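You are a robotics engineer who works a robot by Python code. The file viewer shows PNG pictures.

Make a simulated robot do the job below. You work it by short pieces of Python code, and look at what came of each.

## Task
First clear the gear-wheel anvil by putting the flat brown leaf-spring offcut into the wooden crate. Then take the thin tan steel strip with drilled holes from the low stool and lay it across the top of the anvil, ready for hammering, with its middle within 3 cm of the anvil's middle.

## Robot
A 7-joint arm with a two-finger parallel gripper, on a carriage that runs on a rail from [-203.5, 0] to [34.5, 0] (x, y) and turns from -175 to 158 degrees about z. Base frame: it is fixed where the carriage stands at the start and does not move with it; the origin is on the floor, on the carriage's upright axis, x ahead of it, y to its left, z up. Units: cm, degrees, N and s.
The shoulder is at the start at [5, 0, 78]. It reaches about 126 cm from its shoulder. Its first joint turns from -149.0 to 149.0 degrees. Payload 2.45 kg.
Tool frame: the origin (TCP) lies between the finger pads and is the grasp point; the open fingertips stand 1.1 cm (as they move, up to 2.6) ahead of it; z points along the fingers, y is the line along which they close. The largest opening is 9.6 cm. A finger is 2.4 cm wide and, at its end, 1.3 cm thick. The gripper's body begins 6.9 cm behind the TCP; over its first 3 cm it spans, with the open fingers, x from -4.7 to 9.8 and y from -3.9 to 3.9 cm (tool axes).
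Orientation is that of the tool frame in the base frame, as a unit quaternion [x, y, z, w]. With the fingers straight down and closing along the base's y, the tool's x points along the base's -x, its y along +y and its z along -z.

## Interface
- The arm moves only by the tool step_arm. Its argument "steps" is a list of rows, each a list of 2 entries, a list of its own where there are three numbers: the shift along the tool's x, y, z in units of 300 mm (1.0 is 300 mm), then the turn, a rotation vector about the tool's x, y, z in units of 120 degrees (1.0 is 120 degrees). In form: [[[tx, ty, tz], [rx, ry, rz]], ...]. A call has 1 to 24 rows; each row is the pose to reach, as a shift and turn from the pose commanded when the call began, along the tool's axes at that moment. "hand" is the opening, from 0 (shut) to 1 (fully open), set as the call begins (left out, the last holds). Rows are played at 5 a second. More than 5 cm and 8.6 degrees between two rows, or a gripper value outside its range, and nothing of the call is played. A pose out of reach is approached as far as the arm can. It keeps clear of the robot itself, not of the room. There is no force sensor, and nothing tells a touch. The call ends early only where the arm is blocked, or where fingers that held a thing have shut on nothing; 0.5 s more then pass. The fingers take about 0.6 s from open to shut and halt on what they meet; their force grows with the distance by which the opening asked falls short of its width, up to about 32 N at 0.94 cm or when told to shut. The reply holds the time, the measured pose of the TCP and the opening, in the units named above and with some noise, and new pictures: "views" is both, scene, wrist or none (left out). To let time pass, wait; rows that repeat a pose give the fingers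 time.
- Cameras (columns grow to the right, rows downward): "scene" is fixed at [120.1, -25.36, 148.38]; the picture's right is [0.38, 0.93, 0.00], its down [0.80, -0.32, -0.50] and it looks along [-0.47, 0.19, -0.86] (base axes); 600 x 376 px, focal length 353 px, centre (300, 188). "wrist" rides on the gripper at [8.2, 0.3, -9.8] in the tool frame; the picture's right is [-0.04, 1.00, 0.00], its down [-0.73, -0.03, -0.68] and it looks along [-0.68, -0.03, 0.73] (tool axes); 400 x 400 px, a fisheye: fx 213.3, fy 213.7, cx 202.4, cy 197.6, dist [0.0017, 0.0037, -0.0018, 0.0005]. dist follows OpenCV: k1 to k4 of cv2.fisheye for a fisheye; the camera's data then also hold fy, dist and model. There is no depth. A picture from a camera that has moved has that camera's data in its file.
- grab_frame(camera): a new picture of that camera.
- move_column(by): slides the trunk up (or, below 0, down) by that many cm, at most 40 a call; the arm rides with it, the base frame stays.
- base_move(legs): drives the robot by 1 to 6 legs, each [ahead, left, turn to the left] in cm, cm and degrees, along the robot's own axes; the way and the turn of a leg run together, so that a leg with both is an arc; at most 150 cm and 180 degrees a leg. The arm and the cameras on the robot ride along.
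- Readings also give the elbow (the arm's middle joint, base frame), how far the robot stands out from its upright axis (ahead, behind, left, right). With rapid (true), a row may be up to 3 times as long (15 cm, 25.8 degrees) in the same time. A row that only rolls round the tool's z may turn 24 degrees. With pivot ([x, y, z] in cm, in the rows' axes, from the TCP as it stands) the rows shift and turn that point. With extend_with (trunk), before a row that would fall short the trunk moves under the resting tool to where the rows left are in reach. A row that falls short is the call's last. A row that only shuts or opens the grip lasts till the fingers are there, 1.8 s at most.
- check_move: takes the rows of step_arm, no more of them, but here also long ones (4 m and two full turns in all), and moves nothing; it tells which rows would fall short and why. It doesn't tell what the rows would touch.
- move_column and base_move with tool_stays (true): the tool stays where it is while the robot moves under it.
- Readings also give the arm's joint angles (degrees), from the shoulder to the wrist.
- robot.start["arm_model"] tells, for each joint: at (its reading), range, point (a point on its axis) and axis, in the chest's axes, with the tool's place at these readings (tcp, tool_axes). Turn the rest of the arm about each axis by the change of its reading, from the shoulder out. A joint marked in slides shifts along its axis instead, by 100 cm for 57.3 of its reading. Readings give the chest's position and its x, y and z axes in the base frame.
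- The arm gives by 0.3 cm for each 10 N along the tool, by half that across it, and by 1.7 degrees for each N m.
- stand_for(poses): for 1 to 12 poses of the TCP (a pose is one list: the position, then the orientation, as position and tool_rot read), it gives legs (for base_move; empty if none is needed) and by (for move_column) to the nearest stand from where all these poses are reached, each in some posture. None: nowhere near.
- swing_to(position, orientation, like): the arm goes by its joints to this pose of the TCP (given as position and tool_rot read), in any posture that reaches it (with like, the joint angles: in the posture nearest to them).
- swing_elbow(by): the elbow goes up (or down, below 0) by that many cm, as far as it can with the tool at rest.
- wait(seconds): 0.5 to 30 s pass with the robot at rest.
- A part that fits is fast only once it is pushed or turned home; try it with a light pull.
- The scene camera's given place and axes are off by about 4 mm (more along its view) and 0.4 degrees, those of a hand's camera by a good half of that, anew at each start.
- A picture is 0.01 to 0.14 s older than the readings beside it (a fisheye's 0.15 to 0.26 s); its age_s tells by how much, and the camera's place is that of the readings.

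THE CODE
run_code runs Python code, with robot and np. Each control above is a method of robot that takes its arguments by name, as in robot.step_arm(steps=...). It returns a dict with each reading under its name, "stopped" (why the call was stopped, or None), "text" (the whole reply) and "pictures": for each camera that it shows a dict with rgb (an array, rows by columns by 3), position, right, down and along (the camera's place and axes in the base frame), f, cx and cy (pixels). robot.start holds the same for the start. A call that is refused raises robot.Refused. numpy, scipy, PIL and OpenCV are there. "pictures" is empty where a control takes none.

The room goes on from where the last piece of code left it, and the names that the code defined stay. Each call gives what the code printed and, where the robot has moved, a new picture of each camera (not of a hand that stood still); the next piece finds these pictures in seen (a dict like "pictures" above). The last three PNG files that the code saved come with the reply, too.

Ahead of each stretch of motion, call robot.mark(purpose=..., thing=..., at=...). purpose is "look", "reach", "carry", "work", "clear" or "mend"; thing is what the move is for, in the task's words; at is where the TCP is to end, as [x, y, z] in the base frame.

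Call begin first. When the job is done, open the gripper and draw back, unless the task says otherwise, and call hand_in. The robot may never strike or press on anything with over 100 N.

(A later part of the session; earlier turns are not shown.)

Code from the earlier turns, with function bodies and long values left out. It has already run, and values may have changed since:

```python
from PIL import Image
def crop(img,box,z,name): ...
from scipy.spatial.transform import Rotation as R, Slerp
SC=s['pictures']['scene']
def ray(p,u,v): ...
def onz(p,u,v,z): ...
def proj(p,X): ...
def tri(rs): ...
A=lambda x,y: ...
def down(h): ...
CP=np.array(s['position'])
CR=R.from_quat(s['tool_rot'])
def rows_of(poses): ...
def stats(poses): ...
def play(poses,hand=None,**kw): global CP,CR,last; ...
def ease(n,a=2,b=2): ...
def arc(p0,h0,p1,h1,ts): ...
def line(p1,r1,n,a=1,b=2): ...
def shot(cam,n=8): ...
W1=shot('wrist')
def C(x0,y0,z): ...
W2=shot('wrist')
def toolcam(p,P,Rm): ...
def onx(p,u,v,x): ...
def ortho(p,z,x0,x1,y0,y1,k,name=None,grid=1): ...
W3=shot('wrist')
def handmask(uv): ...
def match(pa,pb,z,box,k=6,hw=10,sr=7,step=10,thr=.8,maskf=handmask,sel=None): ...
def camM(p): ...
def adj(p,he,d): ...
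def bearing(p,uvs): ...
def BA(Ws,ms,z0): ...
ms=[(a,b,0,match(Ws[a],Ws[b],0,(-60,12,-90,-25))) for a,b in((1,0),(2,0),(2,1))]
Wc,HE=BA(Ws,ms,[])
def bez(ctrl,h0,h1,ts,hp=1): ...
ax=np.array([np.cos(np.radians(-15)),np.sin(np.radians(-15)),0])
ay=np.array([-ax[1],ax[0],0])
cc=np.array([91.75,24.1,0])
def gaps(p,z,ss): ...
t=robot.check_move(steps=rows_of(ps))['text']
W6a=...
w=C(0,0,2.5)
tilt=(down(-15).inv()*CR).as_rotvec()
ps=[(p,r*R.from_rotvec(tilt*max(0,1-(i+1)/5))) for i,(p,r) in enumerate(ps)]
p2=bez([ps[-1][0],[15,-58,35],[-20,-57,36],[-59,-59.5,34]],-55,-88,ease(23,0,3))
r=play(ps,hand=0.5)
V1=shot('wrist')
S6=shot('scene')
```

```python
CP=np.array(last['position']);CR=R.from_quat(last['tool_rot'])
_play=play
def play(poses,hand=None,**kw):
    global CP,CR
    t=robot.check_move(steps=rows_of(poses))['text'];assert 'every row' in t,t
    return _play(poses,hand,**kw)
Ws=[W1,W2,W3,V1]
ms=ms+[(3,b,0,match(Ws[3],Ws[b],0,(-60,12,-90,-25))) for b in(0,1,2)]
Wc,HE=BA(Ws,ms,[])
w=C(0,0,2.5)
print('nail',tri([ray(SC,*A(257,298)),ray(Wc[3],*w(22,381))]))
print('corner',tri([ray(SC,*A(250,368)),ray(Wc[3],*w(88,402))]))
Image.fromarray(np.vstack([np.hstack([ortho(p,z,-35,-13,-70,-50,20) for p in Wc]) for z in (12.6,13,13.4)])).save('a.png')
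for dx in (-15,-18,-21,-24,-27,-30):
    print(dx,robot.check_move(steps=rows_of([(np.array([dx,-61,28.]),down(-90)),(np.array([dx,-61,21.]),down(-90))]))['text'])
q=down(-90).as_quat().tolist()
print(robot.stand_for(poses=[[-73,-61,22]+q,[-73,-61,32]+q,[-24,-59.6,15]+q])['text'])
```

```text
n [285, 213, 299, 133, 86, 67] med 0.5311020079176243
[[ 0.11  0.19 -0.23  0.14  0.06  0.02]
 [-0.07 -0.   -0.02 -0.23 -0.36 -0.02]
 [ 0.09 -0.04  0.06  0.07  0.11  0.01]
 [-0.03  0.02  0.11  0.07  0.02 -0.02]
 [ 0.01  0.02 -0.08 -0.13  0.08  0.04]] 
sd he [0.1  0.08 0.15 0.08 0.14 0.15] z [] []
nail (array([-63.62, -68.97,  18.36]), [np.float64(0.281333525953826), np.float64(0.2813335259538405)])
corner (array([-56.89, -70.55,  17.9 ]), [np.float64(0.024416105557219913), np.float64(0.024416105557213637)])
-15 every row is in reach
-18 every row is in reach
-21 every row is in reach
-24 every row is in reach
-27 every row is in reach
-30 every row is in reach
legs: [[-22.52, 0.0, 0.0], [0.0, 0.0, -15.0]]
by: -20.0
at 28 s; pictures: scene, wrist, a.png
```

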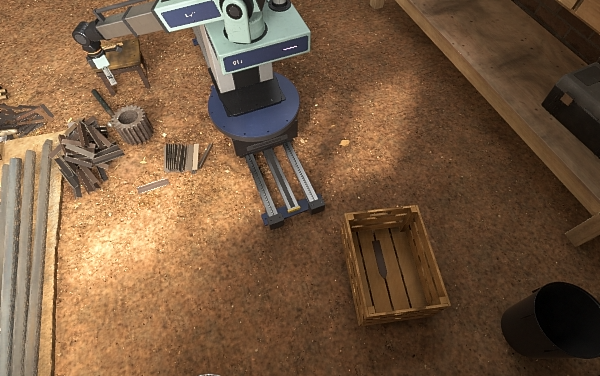

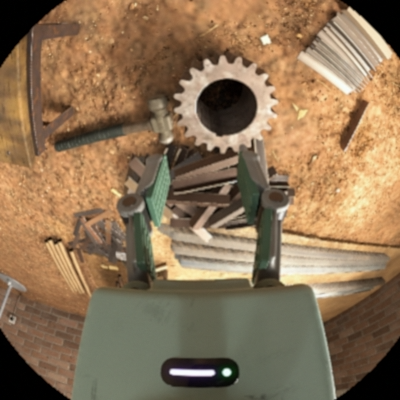

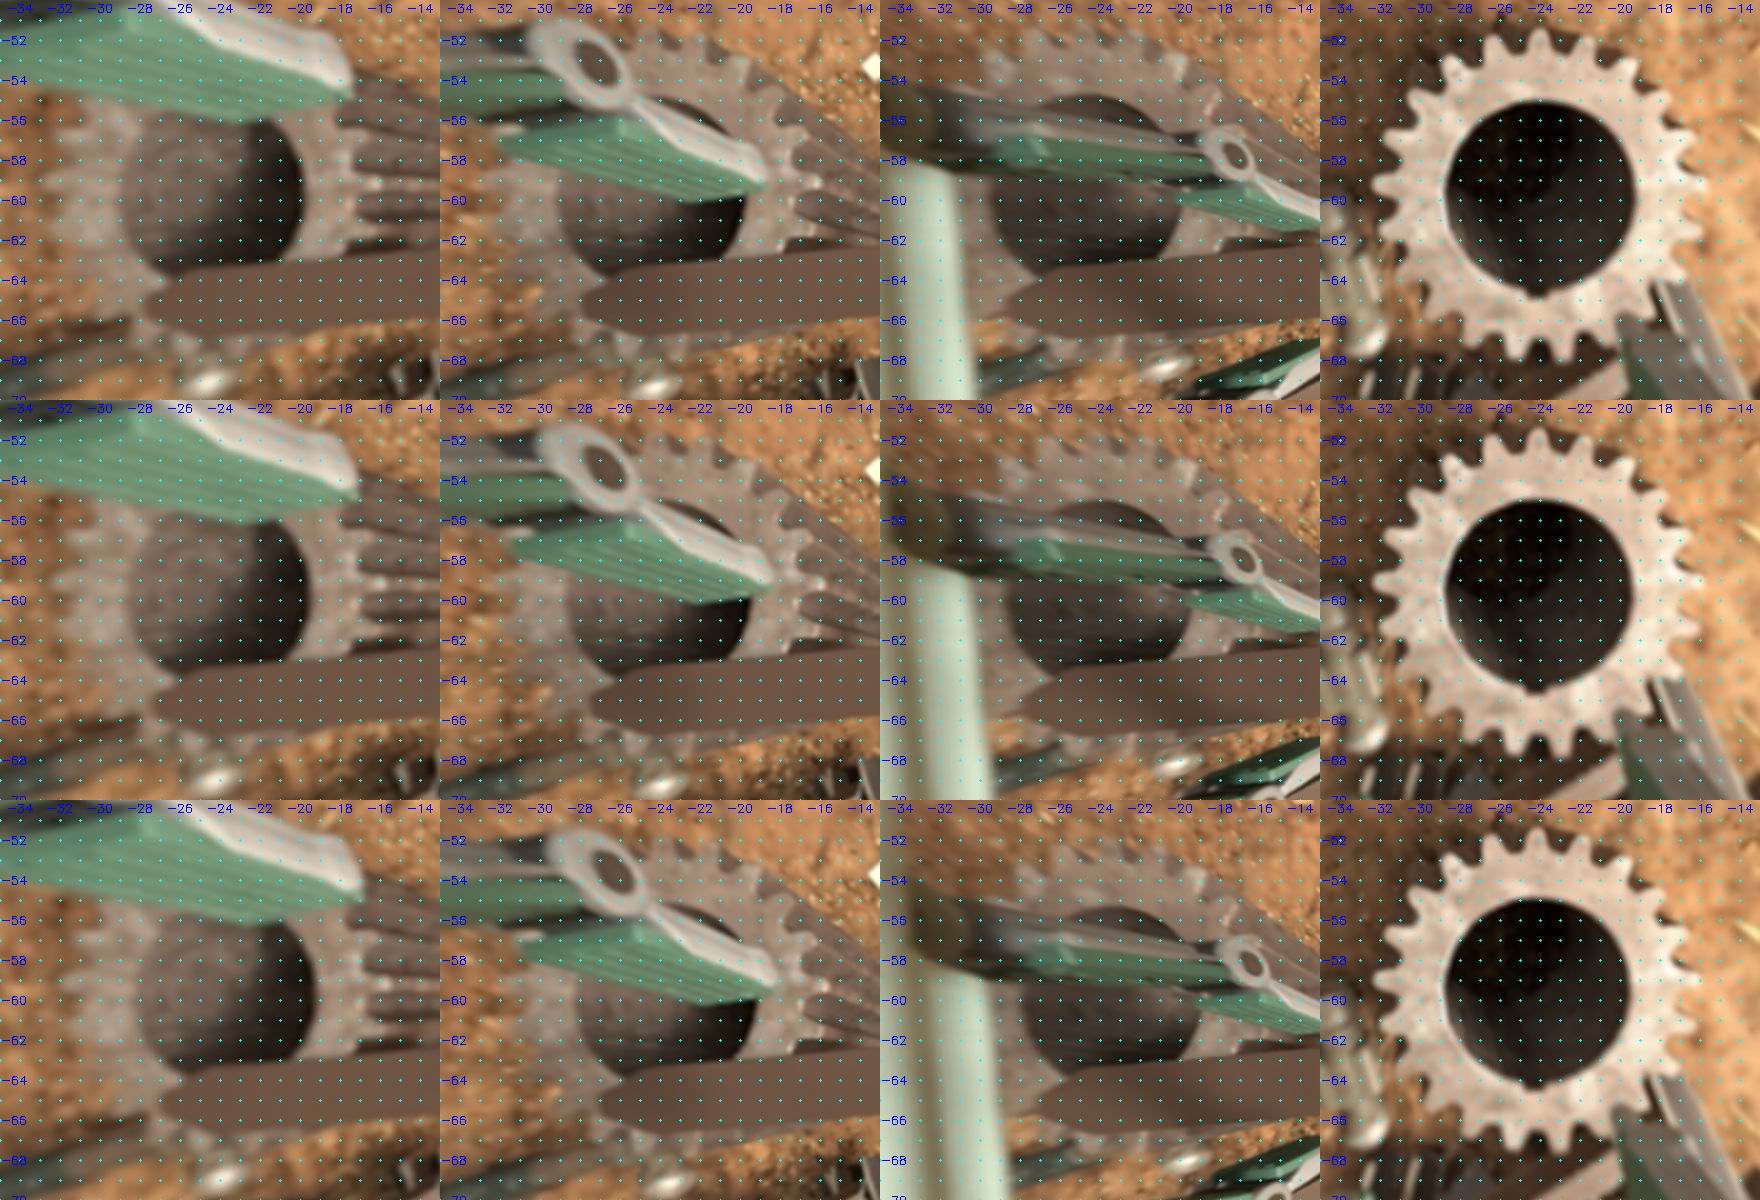

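```python
ANV=np.array([-24.05,-59.6,12.95])
robot.mark(purpose='reach',thing='thin tan steel strip with drilled holes',at=[-78.7,-57.9,34.9])
last=robot.base_move(legs=[[-50,0,0]]);print(last['text'])
CP=np.array(last['position']);CR=R.from_quat(last['tool_rot'])
V2=shot('wrist')
crop(V2['rgb'],(120,0,400,220),4,'a.png')
```

```text
time_s: 30.6
position: [-78.07, -58.22, 34.76]
tool_rot: [0.623, 0.782, 0.003, 0.003]
width: 4.83
joint angles: [120.2, 72.2, 7.0, 7.0, 0.3, -72.4, -42.9]
elbow: [-73.63, -49.52, 59.35]
trunk travel left (down, up): [-28.5, 42.5]
robot x, y, heading: [-50.27, -0.3, 0.1]
stands out: [105.4, 174.7, 24.5, 63.0]
chest position: [-49.8, -0.1, 77.99]
chest axes: [[1.0, 0.0044, 0.0004], [-0.0044, 1.0, 0.0], [-0.0004, 0.0, 1.0]]
at 31 s; pictures: scene, wrist, a.png
```

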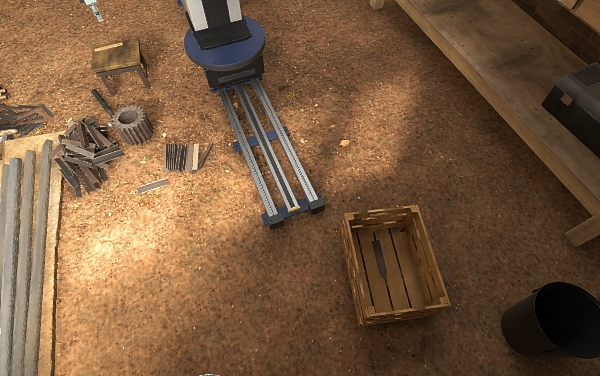

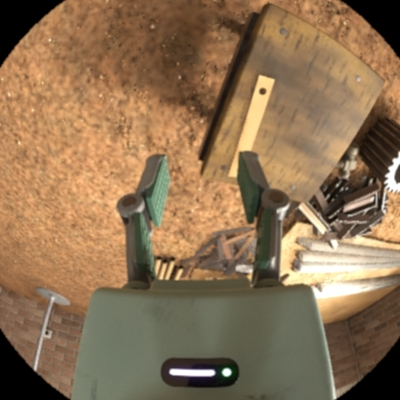

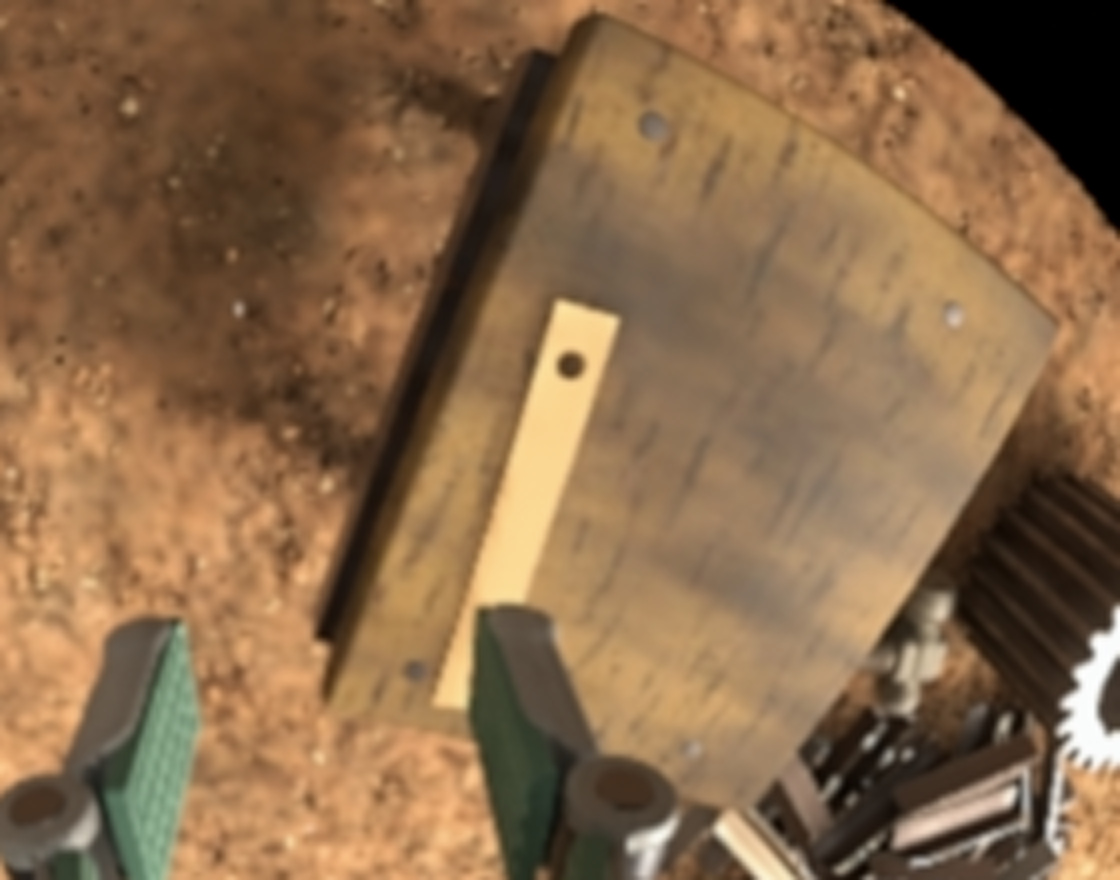

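```python
v2=C(120,0,4);V2a=adj(V2,HE,np.zeros(6))
print('nail',tri([ray(V2a,*v2(692,747)),ray(Wc[3],*w(22,381))]),tri([ray(SC,*A(257,298)),ray(V2a,*v2(692,747))]))
print('nail2',tri([ray(SC,*A(521,249)),ray(V2a,*v2(952,315))]))
print('end',tri([ray(SC,*A(438,165)),ray(V2a,*v2(589,308))]))
for z in (18.5,19,19.5):
    print(z,[onz(V2a,*v2(*q),z) for q in((558,298),(620,318),(434,706),(570,365))])
ortho(V2a,19,-82,-56,-74,-44,30,'a.png');
```

```text
nail (array([-61.21, -67.64,  19.93]), [np.float64(0.027458172314280365), np.float64(0.02745817231428329)]) (array([-61.24, -68.07,  20.11]), [np.float64(0.4330194378180164), np.float64(0.4330194378179944)])
nail2 (array([-59.35, -48.63,  20.39]), [np.float64(0.4165147327460968), np.float64(0.4165147327460985)])
end (array([-71.47, -53.09,  20.53]), [np.float64(0.4502915260540604), np.float64(0.45029152605405803)])
18.5 [array([-71.88, -52.83,  18.5 ]), array([-69.78, -52.87,  18.5 ]), array([-71.79, -68.83,  18.5 ]), array([-70.89, -54.84,  18.5 ])]
19 [array([-72.03, -52.77,  19.  ]), array([-69.97, -52.82,  19.  ]), array([-71.94, -68.47,  19.  ]), array([-71.05, -54.74,  19.  ])]
19.5 [array([-72.17, -52.72,  19.5 ]), array([-70.15, -52.76,  19.5 ]), array([-72.08, -68.12,  19.5 ]), array([-71.21, -54.65,  19.5 ])]
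at 31 s; pictures: a.png
```

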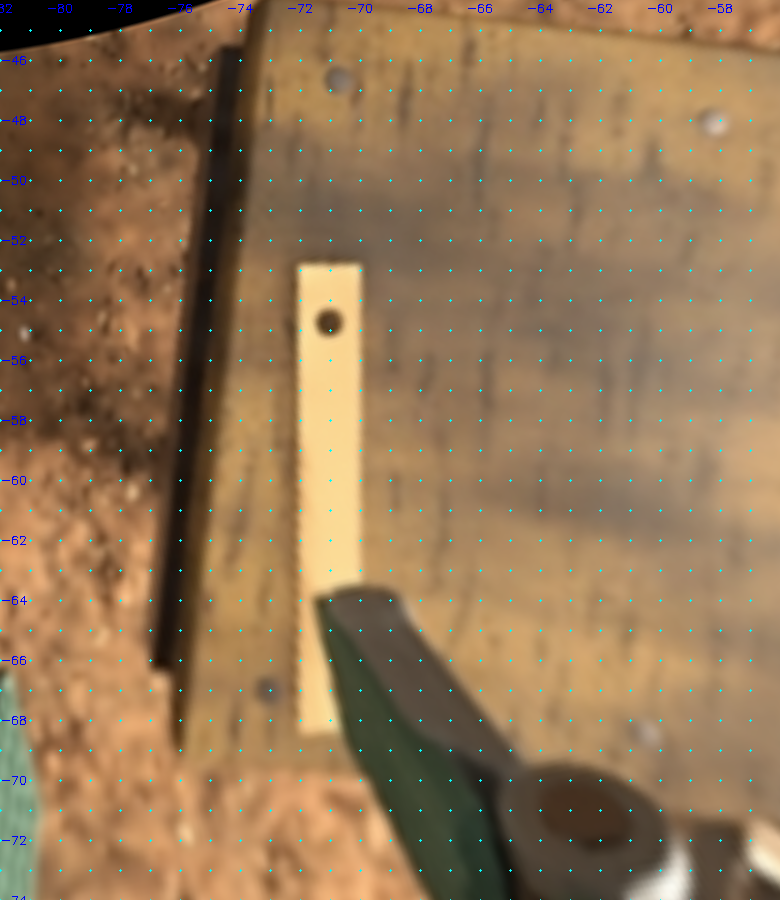

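```python
robot.mark(purpose='reach',thing='thin tan steel strip with drilled holes',at=[-71.35,-60.1,25.2])
ps=bez([CP,[-72,-60,32],[-71.35,-60.1,25.2]],-77.1,-89.8,ease(7,1,3),0.8);print(stats(ps))
play(ps,hand=0.40)
V3=shot('wrist')
crop(V3['rgb'],(90,30,310,250),5,'a.png')
```

```text
(7, np.float64(2.4931498726494583), np.float64(2.8344948607894853))
time_s: 32.6
position: [-71.47, -59.77, 25.39]
tool_rot: [0.706, 0.708, -0.003, -0.001]
width: 3.85
joint angles: [114.1, 64.7, 7.6, 7.6, -0.2, -64.4, -24.1]
elbow: [-67.81, -51.48, 51.45]
joints allow a turn about the tool's z of: [190.0, -140.0]
trunk travel left (down, up): [-28.5, 42.5]
robot x, y, heading: [-50.08, -0.09, 0.3]
stands out: [105.3, 174.8, 24.5, 64.7]
chest position: [-49.85, -0.17, 77.94]
chest axes: [[1.0, 0.0044, 0.0], [-0.0044, 1.0, 0.0], [0.0, 0.0, 1.0]]
cmd [-71.35 -60.1   25.2 ] err [-0.12  0.33  0.19] [-0.16  0.32 -0.04]
at 33 s; pictures: scene, wrist, a.png
```

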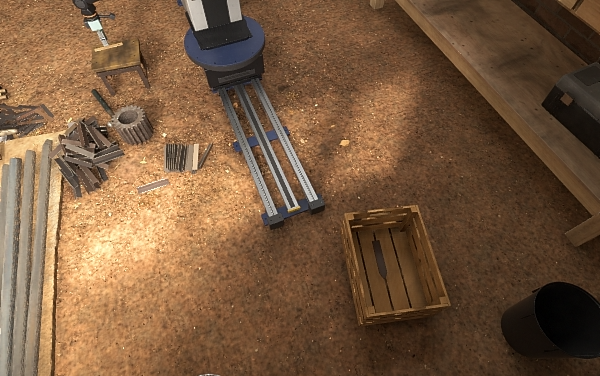

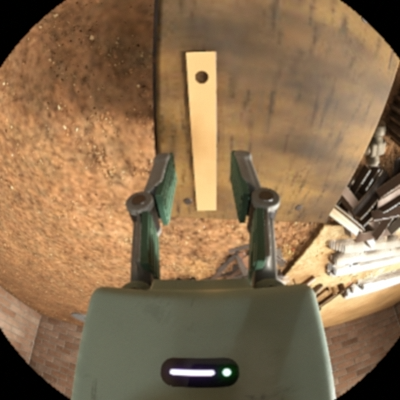

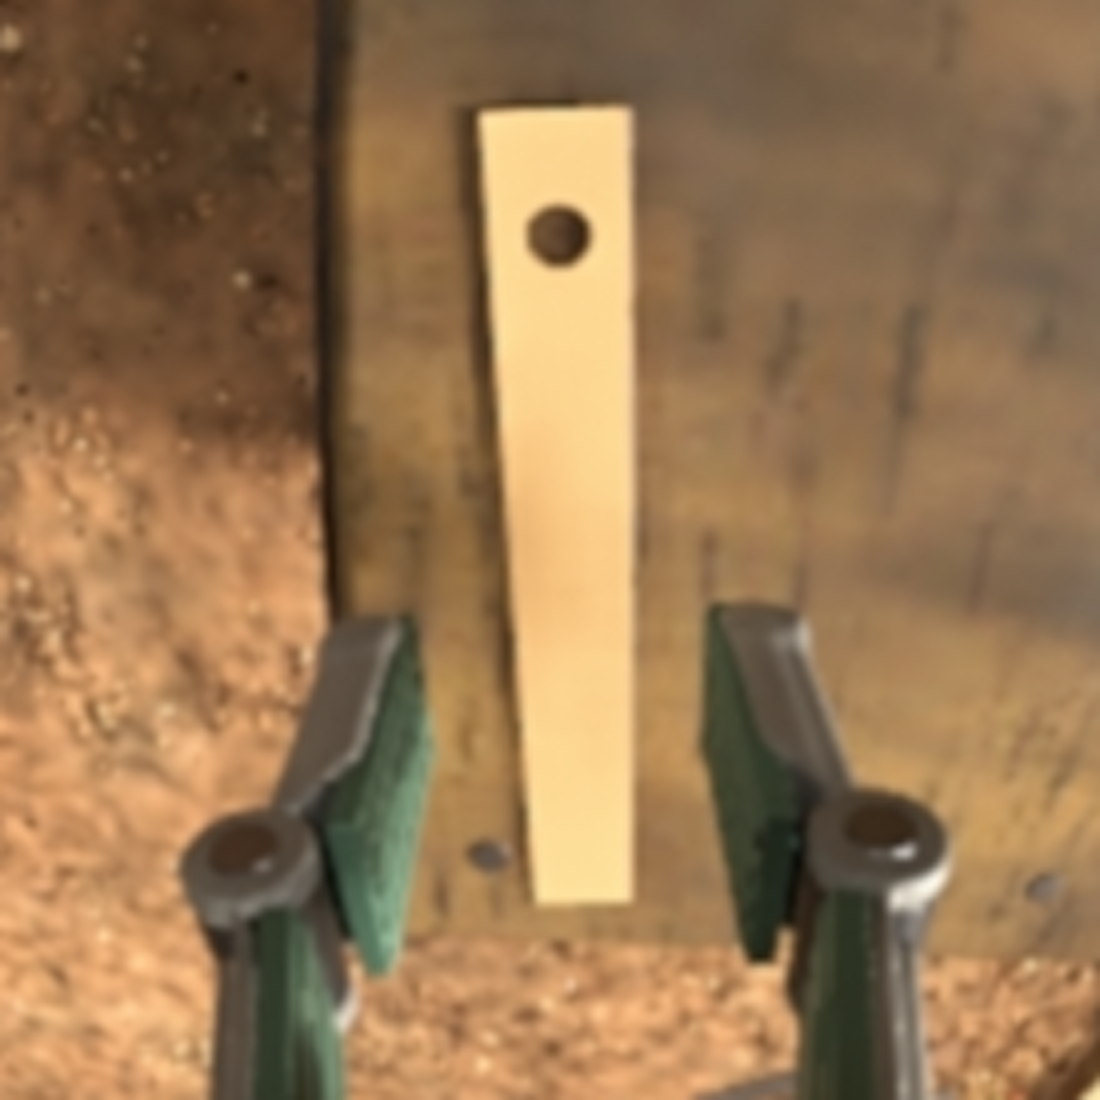

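```python
Ws=[W1,W2,W3,V1,V2,V3]
def onstool(X):return X[0]>-68.5 and X[0]<-60 and -67<X[1]<-47
mst=match(V3,V2,20,(-78,-55,-73,-42),k=12,hw=12,sr=9,step=6,thr=.75,sel=onstool)
mfl=match(V3,V2,0,(-125,-72,-110,-35),sel=lambda X:X[0]<-84)
ms2=ms+[(5,4,0,mfl),(5,4,1,mst)]
Wc,HE=BA(Ws,ms2,[20.])
v3=C(90,30,5)
for n,(p,q) in dict(c1=((558,298),(478,110)),c2=((620,318),(634,106)),c3=((434,706),(536,905)),hole=((570,365),(559,236)),nail=((415,670),(488,856)),nail2=((692,747),(1045,887))).items():
    print(n,tri([ray(Wc[4],*v2(*p)),ray(Wc[5],*v3(*q))]),tri([ray(V2,*v2(*p)),ray(V3,*v3(*q))])[0])
print('tips',[ (lambda o,d:o+d*(y-o[1])/d[1])(*ray(Wc[5],*v3(*q))) for q,y in (((412,617),-58.6),((434,752),-61),((708,604),-58.6),((700,742),-61))])
print(V3['position'],Wc[5]['position'])
Image.fromarray(np.hstack([ortho(p,20,-78,-58,-71,-46,35) for p in Wc[4:]])).save('a.png')
```

```text
n [285, 213, 299, 133, 86, 67, 429, 250] med 0.37278059888253046
[[ 0.09  0.22 -0.24  0.16  0.09  0.06]
 [-0.07  0.   -0.02 -0.21 -0.34 -0.02]
 [ 0.09 -0.04  0.06  0.08  0.12  0.  ]
 [-0.02  0.01  0.1   0.09  0.03 -0.02]
 [ 0.    0.03 -0.08 -0.14  0.11  0.04]
 [ 0.09 -0.02  0.02  0.09 -0.07 -0.07]
 [-0.09  0.02  0.   -0.04 -0.04  0.07]] 
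sd he [0.1  0.08 0.15 0.07 0.13 0.15] z [20.1] [0.09]
c1 (array([-72.34, -52.62,  20.53]), [np.float64(0.013041072344964154), np.float64(0.013041072344963451)]) [-72.43 -52.75  19.68]
c2 (array([-70.31, -52.67,  20.3 ]), [np.float64(0.003441002717629523), np.float64(0.0034410027176519104)]) [-70.33 -52.81  19.35]
c3 (array([-72.3 , -67.37,  20.51]), [np.float64(0.03445570597838521), np.float64(0.034455705978381594)]) [-72.4  -67.77  19.86]
hole (array([-71.36, -54.5 ,  20.35]), [np.float64(0.002372406077006057), np.float64(0.002372406077010972)]) [-71.42 -54.69  19.45]
nail (array([-73.23, -66.26,  20.14]), [np.float64(0.014485760057432726), np.float64(0.014485760057426654)]) [-73.35 -66.65  19.48]
nail2 (array([-61.33, -67.46,  20.3 ]), [np.float64(0.01192306541024658), np.float64(0.011923065410244215)]) [-61.21 -67.87  19.61]
tips [array([-73.36, -58.6 ,  23.8 ]), array([-73.37, -61.  ,  23.53]), array([-69.6 , -58.6 ,  23.69]), array([-69.58, -61.  ,  23.45])]
[-71.15 -51.76  35.13] [-71.15 -51.74  35.46]
at 33 s; pictures: a.png
```

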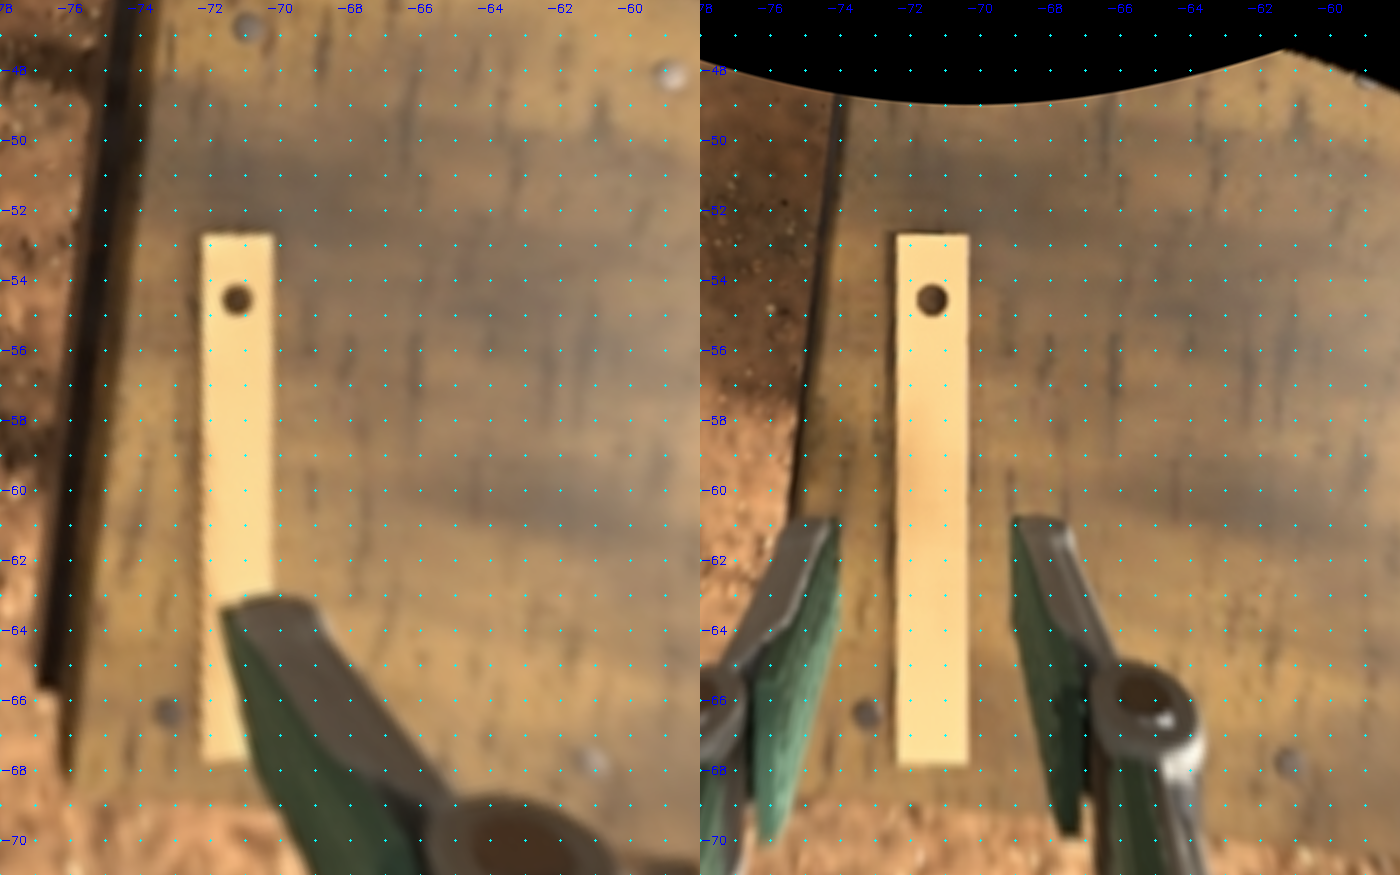

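```python
robot.mark(purpose='reach',thing='thin tan steel strip with drilled holes',at=[-71.3,-60.1,22.5])
ps=line(CP+[0.12,-0.2,-2.85],CR,5,0,4);print(stats(ps))
play(ps)
V4=shot('wrist');print(V4['position'])
crop(V4['rgb'],(100,50,300,270),5,'a.png')
Ws=[V2,V3,V4]
m3=[(1,0,0,mfl),(1,0,1,mst)]
for b in(0,1):
    m3+=[(2,b,0,match(V4,Ws[b],0,(-125,-72,-110,-35),sel=lambda X:X[0]<-86)),(2,b,1,match(V4,Ws[b],20,(-78,-55,-73,-42),k=12,hw=12,sr=9,step=6,thr=.75,sel=onstool))]
Vc,he2=BA(Ws,m3,[20.]);print([c['position'] for c in Vc])
```

```text
(5, np.float64(0.9531759776895576), np.float64(0.0))
time_s: 33.7
position: [-71.35, -60.19, 22.53]
tool_rot: [0.706, 0.708, -0.003, -0.001]
width: 3.85
joint angles: [114.0, 62.8, 8.0, 8.0, -0.2, -62.5, -24.0]
elbow: [-67.62, -51.91, 48.74]
joints allow a turn about the tool's z of: [190.0, -140.0]
trunk travel left (down, up): [-28.5, 42.5]
robot x, y, heading: [-50.08, -0.09, 0.3]
stands out: [105.3, 174.8, 24.5, 64.9]
chest position: [-49.84, -0.15, 77.95]
chest axes: [[1.0, 0.0044, -0.0001], [-0.0044, 1.0, -0.0002], [0.0001, 0.0002, 1.0]]
cmd [-71.23 -60.3   22.35] err [-0.12  0.11  0.18] [-0.16  0.32 -0.04]
[-70.84 -52.    32.34]
n [429, 250, 392, 194, 382, 195] med 0.21729642861807735
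[[-0.05  0.28 -0.07  0.25  0.12  0.11]
 [ 0.18 -0.04 -0.04  0.13 -0.09 -0.04]
 [ 0.03  0.01 -0.03 -0.01 -0.    0.08]
 [-0.21  0.02  0.12  0.05  0.02 -0.04]] 
sd he [0.19 0.17 0.19 0.11 0.15 0.16] z [20.01] [0.1]
[array([-79.53, -50.23,  44.8 ]), array([-71.17, -51.9 ,  35.35]), array([-71.1 , -52.12,  32.71])]
at 34 s; pictures: scene, wrist, a.png
```

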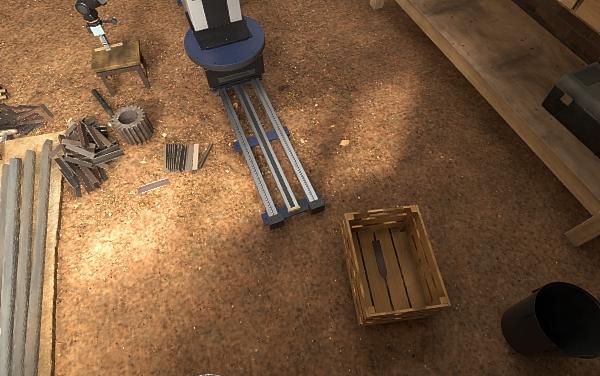

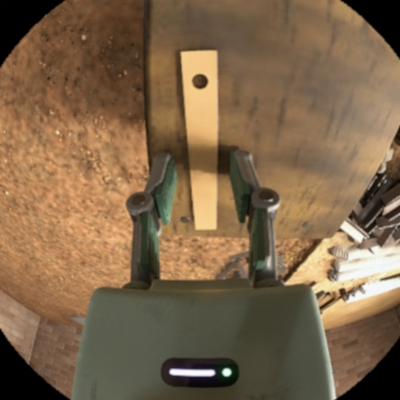

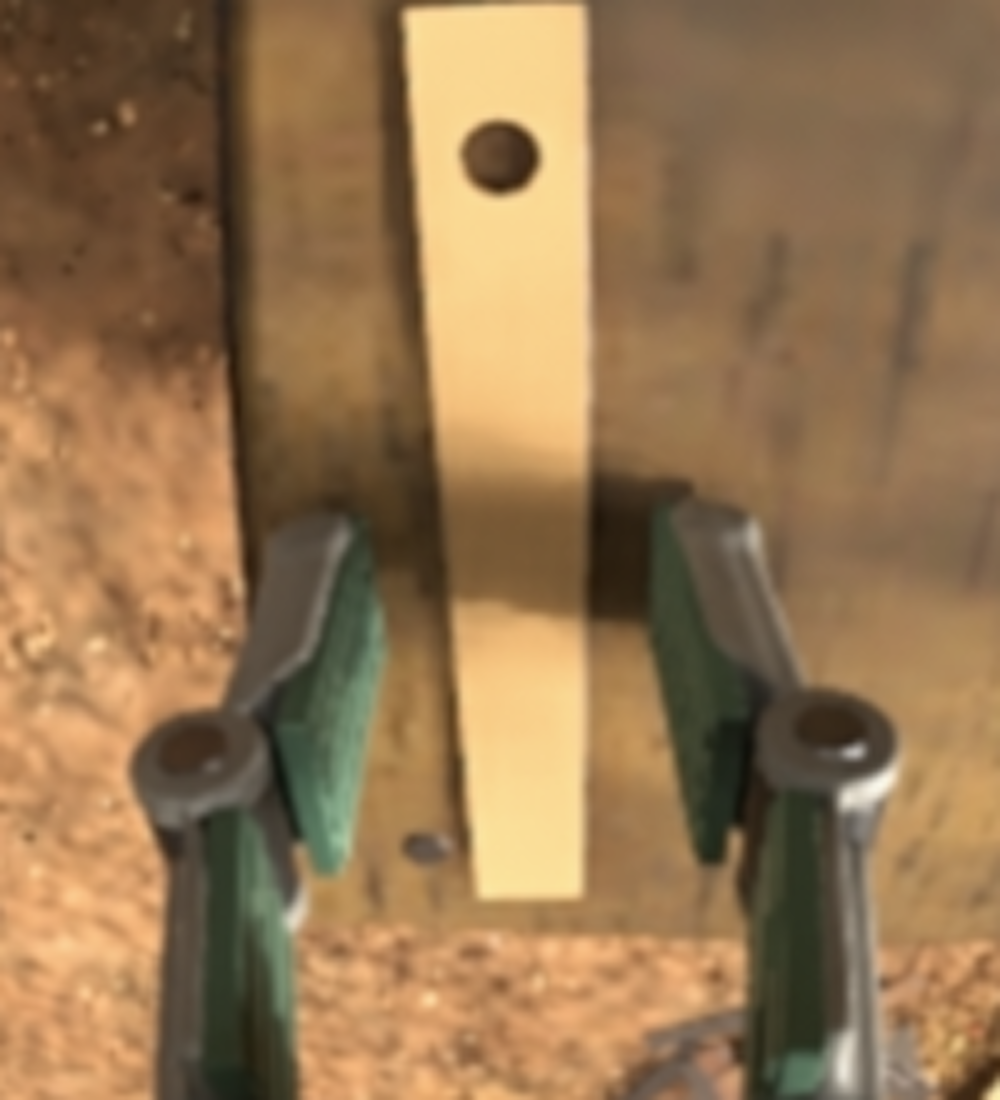

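```python
robot.mark(purpose='reach',thing='thin tan steel strip with drilled holes',at=[-71.35,-60.2,22.1])
play(line(CP+[0,0,-0.44],CR,2,0,1))
V5=shot('wrist');print(V5['position'])
crop(V5['rgb']*1.4,(140,110,270,210),8,'a.png')
Ws=[V2,V3,V4,V5];m4=list(m3)
for b in(0,1,2):
    m4+=[(3,b,0,match(V5,Ws[b],0,(-125,-72,-110,-35),sel=lambda X:X[0]<-86)),(3,b,1,match(V5,Ws[b],20,(-78,-55,-73,-42),k=12,hw=12,sr=9,step=6,thr=.75,sel=onstool))]
Vc,he2=BA(Ws,m4,[20.]);print([c['position'] for c in Vc])
```

```text
time_s: 34.2
position: [-71.32, -60.19, 22.51]
tool_rot: [0.706, 0.708, -0.002, -0.001]
width: 3.87
joint angles: [114.0, 62.7, 8.0, 8.0, -0.1, -62.6, -24.0]
elbow: [-67.72, -51.99, 48.57]
joints allow a turn about the tool's z of: [190.0, -140.0]
trunk travel left (down, up): [-28.5, 42.5]
robot x, y, heading: [-50.08, -0.09, 0.3]
stands out: [105.3, 174.8, 24.5, 64.9]
chest position: [-49.84, -0.13, 77.96]
chest axes: [[1.0, 0.0044, -0.0002], [-0.0044, 1.0, -0.0006], [0.0002, 0.0006, 1.0]]
cmd [-71.23 -60.3   21.91] err [-0.09  0.11  0.6 ] [-0.08  0.24 -0.04]
[-70.91 -51.98  32.31]
n [429, 250, 392, 194, 382, 195, 388, 192, 398, 194, 401, 214] med 0.2066791614225346
[[-0.06  0.3  -0.06  0.29  0.11  0.1 ]
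 [ 0.21 -0.05 -0.02  0.13 -0.1  -0.03]
 [ 0.08  0.01 -0.02 -0.02  0.01  0.08]
 [-0.16  0.02  0.13  0.04  0.03 -0.03]
 [-0.12  0.02 -0.03  0.04 -0.   -0.03]] 
sd he [0.19 0.17 0.19 0.09 0.15 0.16] z [20.] [0.1]
[array([-79.51, -50.27,  44.82]), array([-71.13, -51.93,  35.36]), array([-71.06, -52.15,  32.71]), array([-71.1 , -52.13,  32.52])]
at 34 s; pictures: scene, wrist, a.png
```

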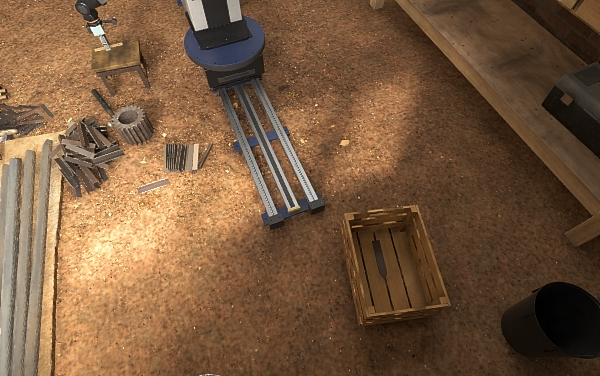

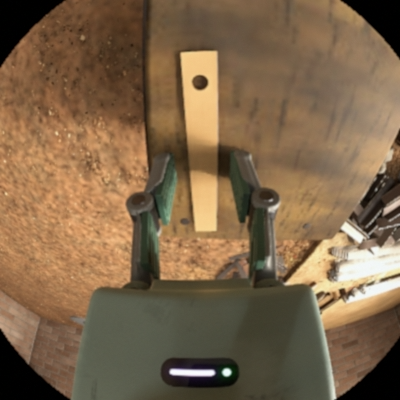

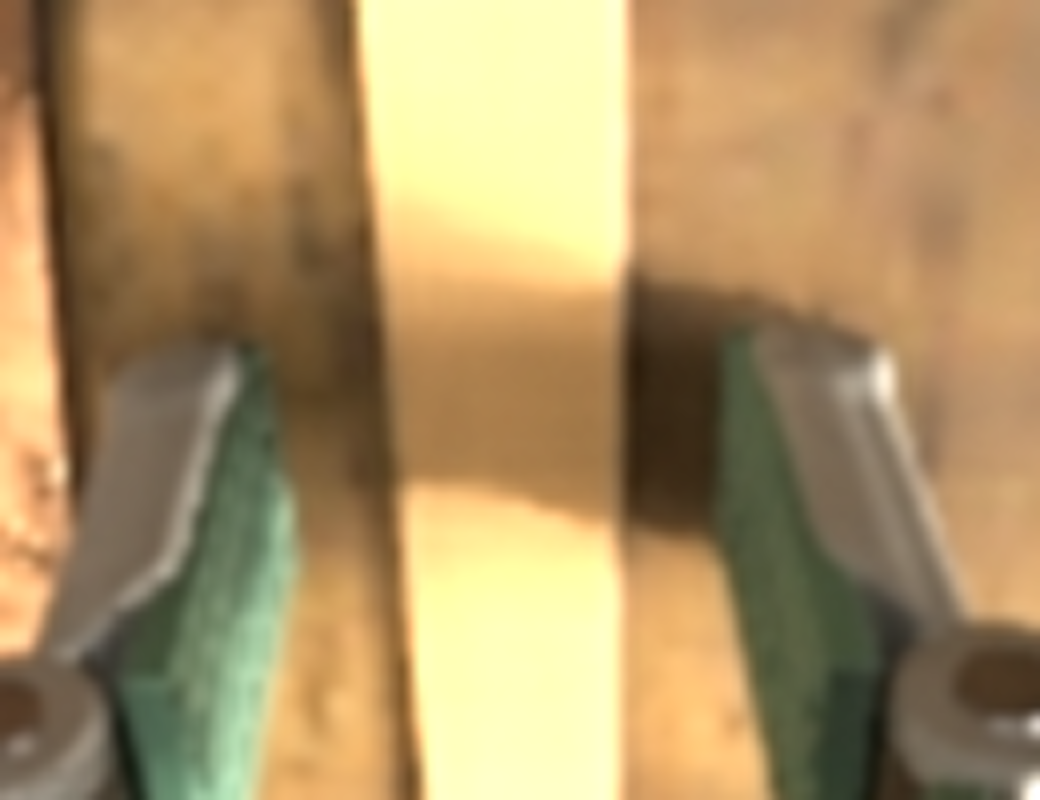

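```python
robot.mark(purpose='reach',thing='thin tan steel strip with drilled holes',at=[-71.32,-60.19,22.5])
r=play([(CP+[0,0,0.2],CR),(CP+[0,0,0.22],CR)],hand=0)
V6=shot('wrist')
crop(V6['rgb'],(100,40,300,260),4,'a.png')
```

```text
time_s: 35.3
position: [-71.41, -60.0, 22.64]
tool_rot: [0.705, 0.709, 0.0, 0.001]
width: 1.97
joint angles: [114.1, 62.8, 8.0, 8.0, 0.1, -62.7, -24.1]
elbow: [-67.8, -52.37, 48.8]
joints allow a turn about the tool's z of: [190.0, -140.0]
trunk travel left (down, up): [-28.5, 42.5]
robot x, y, heading: [-50.08, -0.09, 0.3]
stands out: [105.3, 174.8, 24.5, 64.9]
chest position: [-49.84, -0.13, 77.94]
chest axes: [[1.0, 0.0044, -0.0002], [-0.0044, 1.0, -0.0005], [0.0002, 0.0005, 1.0]]
cmd [-71.23 -60.3   22.13] err [-0.18  0.3   0.51] [-0.08 -0.08  0.12]
at 35 s; pictures: scene, wrist, a.png
```

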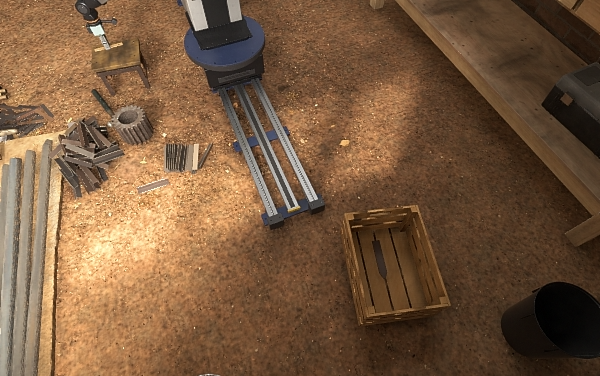

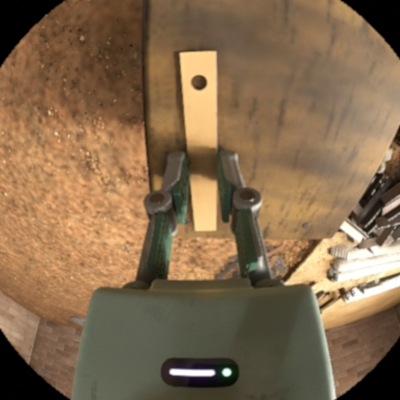

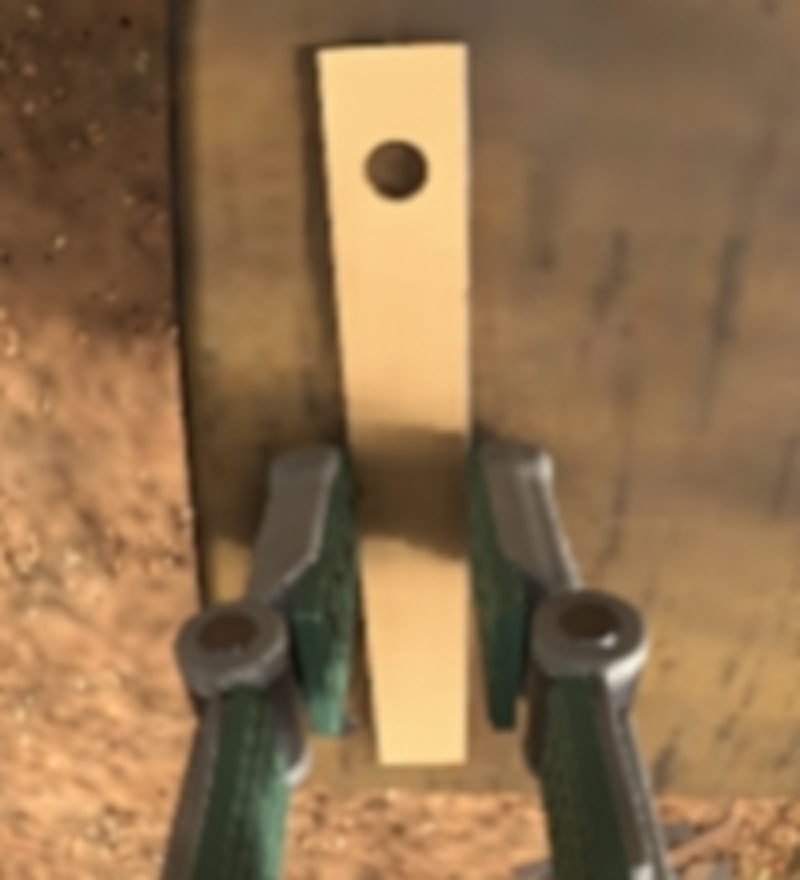

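```python
robot.mark(purpose='carry',thing='thin tan steel strip with drilled holes',at=[-24.05,-59.6,18.5])
T=np.array([-24.0,-59.75,18.3])
ps=bez([CP,CP+[0,0,7],CP+[4,0,6],T+[-8,0,9],T+[0,0,5],T],-89.8,-89.8,ease(20,5,4));print(stats(ps));print(np.array([p for p,r in ps]))
play(ps)
V7=shot('wrist');S7=shot('scene');print(V7['position'])
crop(V7['rgb'],(70,20,330,280),4,'a.png')
V7a=adj(V7,HE,np.zeros(6))
ortho(V7a,12.95,-35,-13,-70,-49,35,'b.png');
```

```text
(20, np.float64(3.410837146888318), np.float64(0.0))
[[-71.22 -60.3   22.7 ]
 [-71.07 -60.3   23.82]
 [-70.27 -60.29  25.31]
 [-68.31 -60.27  26.42]
 [-65.54 -60.24  27.01]
 [-62.14 -60.19  27.27]
 [-58.73 -60.15  27.3 ]
 [-55.32 -60.11  27.21]
 [-51.91 -60.06  27.02]
 [-48.51 -60.02  26.75]
 [-45.12 -59.98  26.4 ]
 [-41.74 -59.94  25.97]
 [-38.37 -59.89  25.45]
 [-35.02 -59.86  24.81]
 [-31.71 -59.82  23.99]
 [-28.48 -59.78  22.9 ]
 [-26.07 -59.76  21.63]
 [-24.59 -59.75  20.22]
 [-24.06 -59.75  18.98]
 [-24.   -59.75  18.3 ]]
time_s: 39.9
position: [-24.14, -59.73, 18.18]
tool_rot: [0.705, 0.709, 0.0, 0.001]
width: 1.97
joint angles: [71.1, 58.8, 7.9, 7.9, -0.1, -58.7, 18.9]
elbow: [-26.84, -51.64, 44.95]
joints allow a turn about the tool's z of: [150.0, -190.0]
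trunk travel left (down, up): [-28.5, 42.5]
robot x, y, heading: [-50.08, -0.09, 0.3]
stands out: [105.3, 174.8, 24.5, 64.4]
chest position: [-49.85, -0.17, 77.94]
chest axes: [[1.0, 0.0044, 0.0], [-0.0044, 1.0, 0.0], [0.0, 0.0, 1.0]]
cmd [-24.   -59.75  18.3 ] err [-0.14  0.02 -0.12] [-0.08 -0.08  0.12]
[-23.79 -51.56  27.87]
at 40 s; pictures: scene, wrist, a.png, b.png
```

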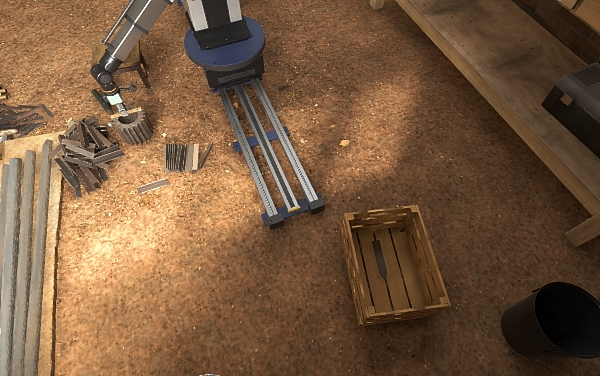

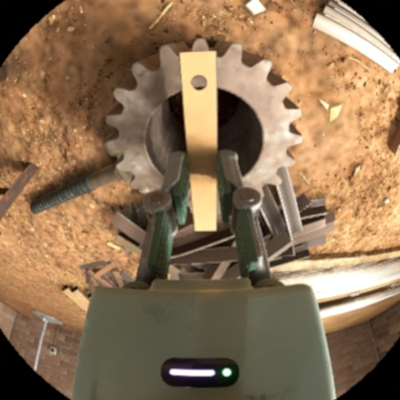

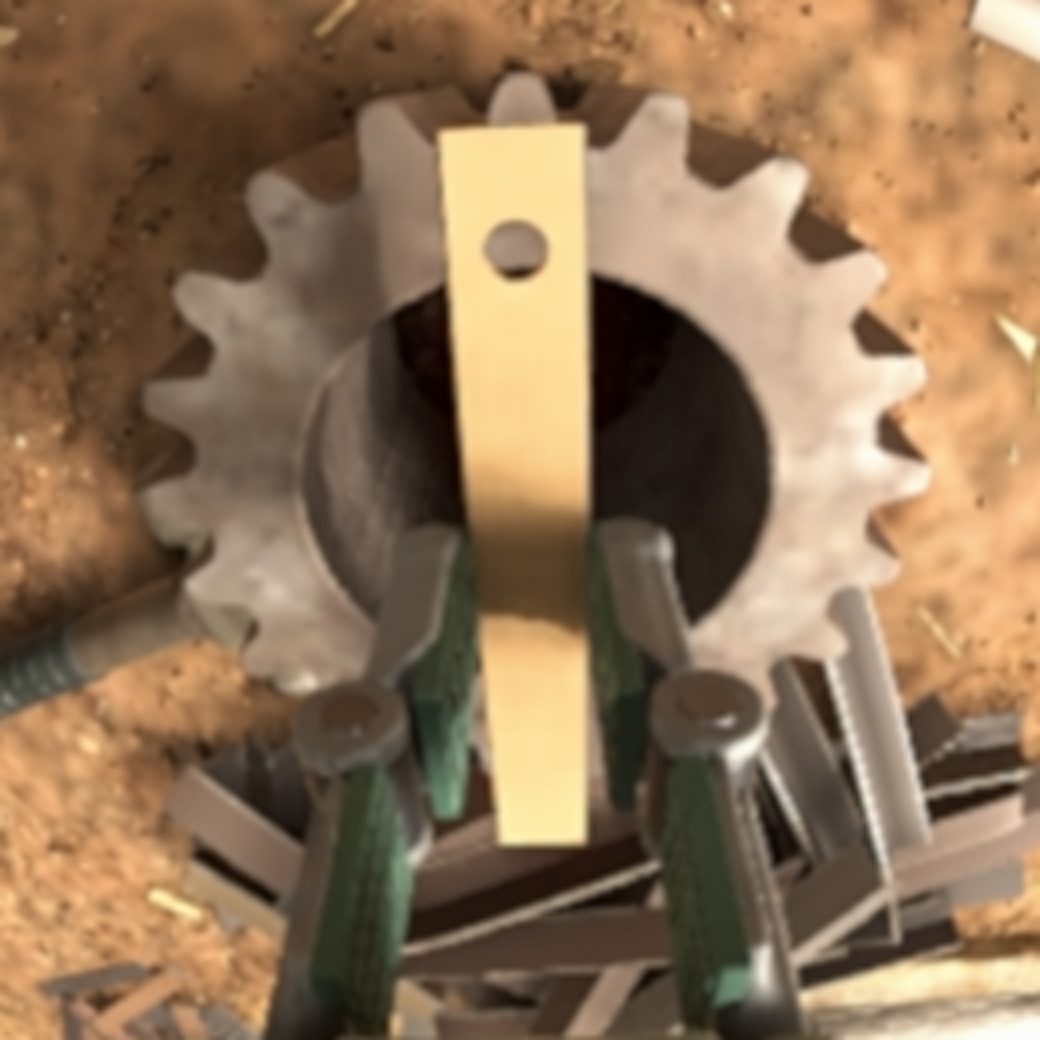

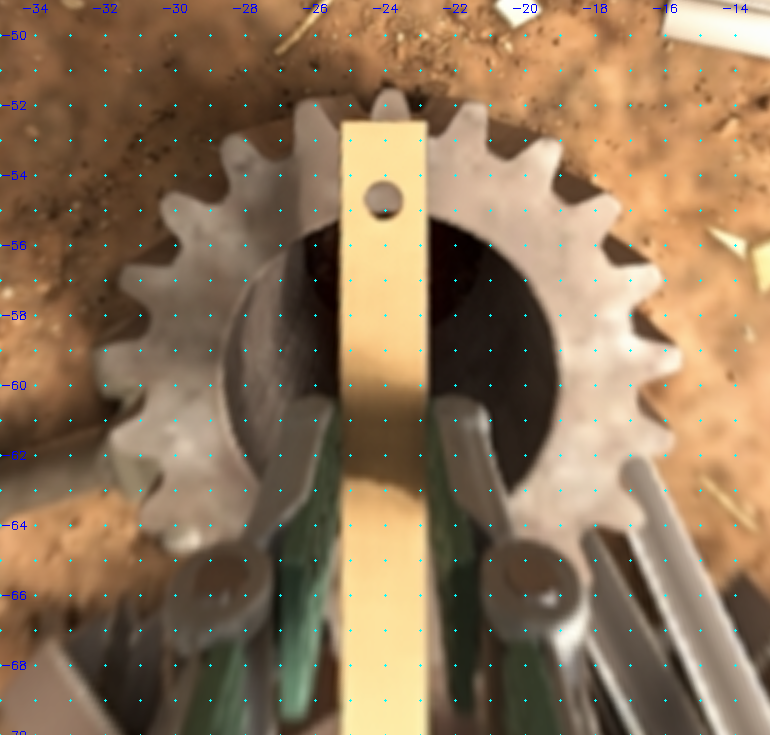

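```python
robot.mark(purpose='carry',thing='thin tan steel strip with drilled holes',at=[-23.95,-59.85,15.65])
play(line(CP+[0.18,-0.12,-2.6],CR,5,0,4))
V8=shot('wrist');print(V8['position'])
crop(V8['rgb'],(70,20,330,280),4,'a.png')
V8a=adj(V8,HE,np.zeros(6))
ortho(V8a,V8a['position'][2]-12.55,-35,-13,-70,-49,35,'b.png');
```

```text
time_s: 41.3
position: [-23.96, -59.76, 15.64]
tool_rot: [0.705, 0.709, 0.0, 0.001]
width: 1.97
joint angles: [71.0, 57.3, 8.4, 8.4, -0.1, -57.2, 19.0]
elbow: [-26.73, -51.91, 42.57]
joints allow a turn about the tool's z of: [150.0, -190.0]
trunk travel left (down, up): [-28.5, 42.5]
robot x, y, heading: [-50.08, -0.09, 0.3]
stands out: [105.3, 174.8, 24.5, 64.6]
chest position: [-49.85, -0.17, 77.94]
chest axes: [[1.0, 0.0044, 0.0], [-0.0044, 1.0, 0.0], [0.0, 0.0, 1.0]]
cmd [-23.82 -59.87  15.7 ] err [-0.14  0.11 -0.06] [-0.08 -0.08  0.12]
[-23.51 -51.7   25.41]
at 41 s; pictures: scene, wrist, a.png, b.png
```

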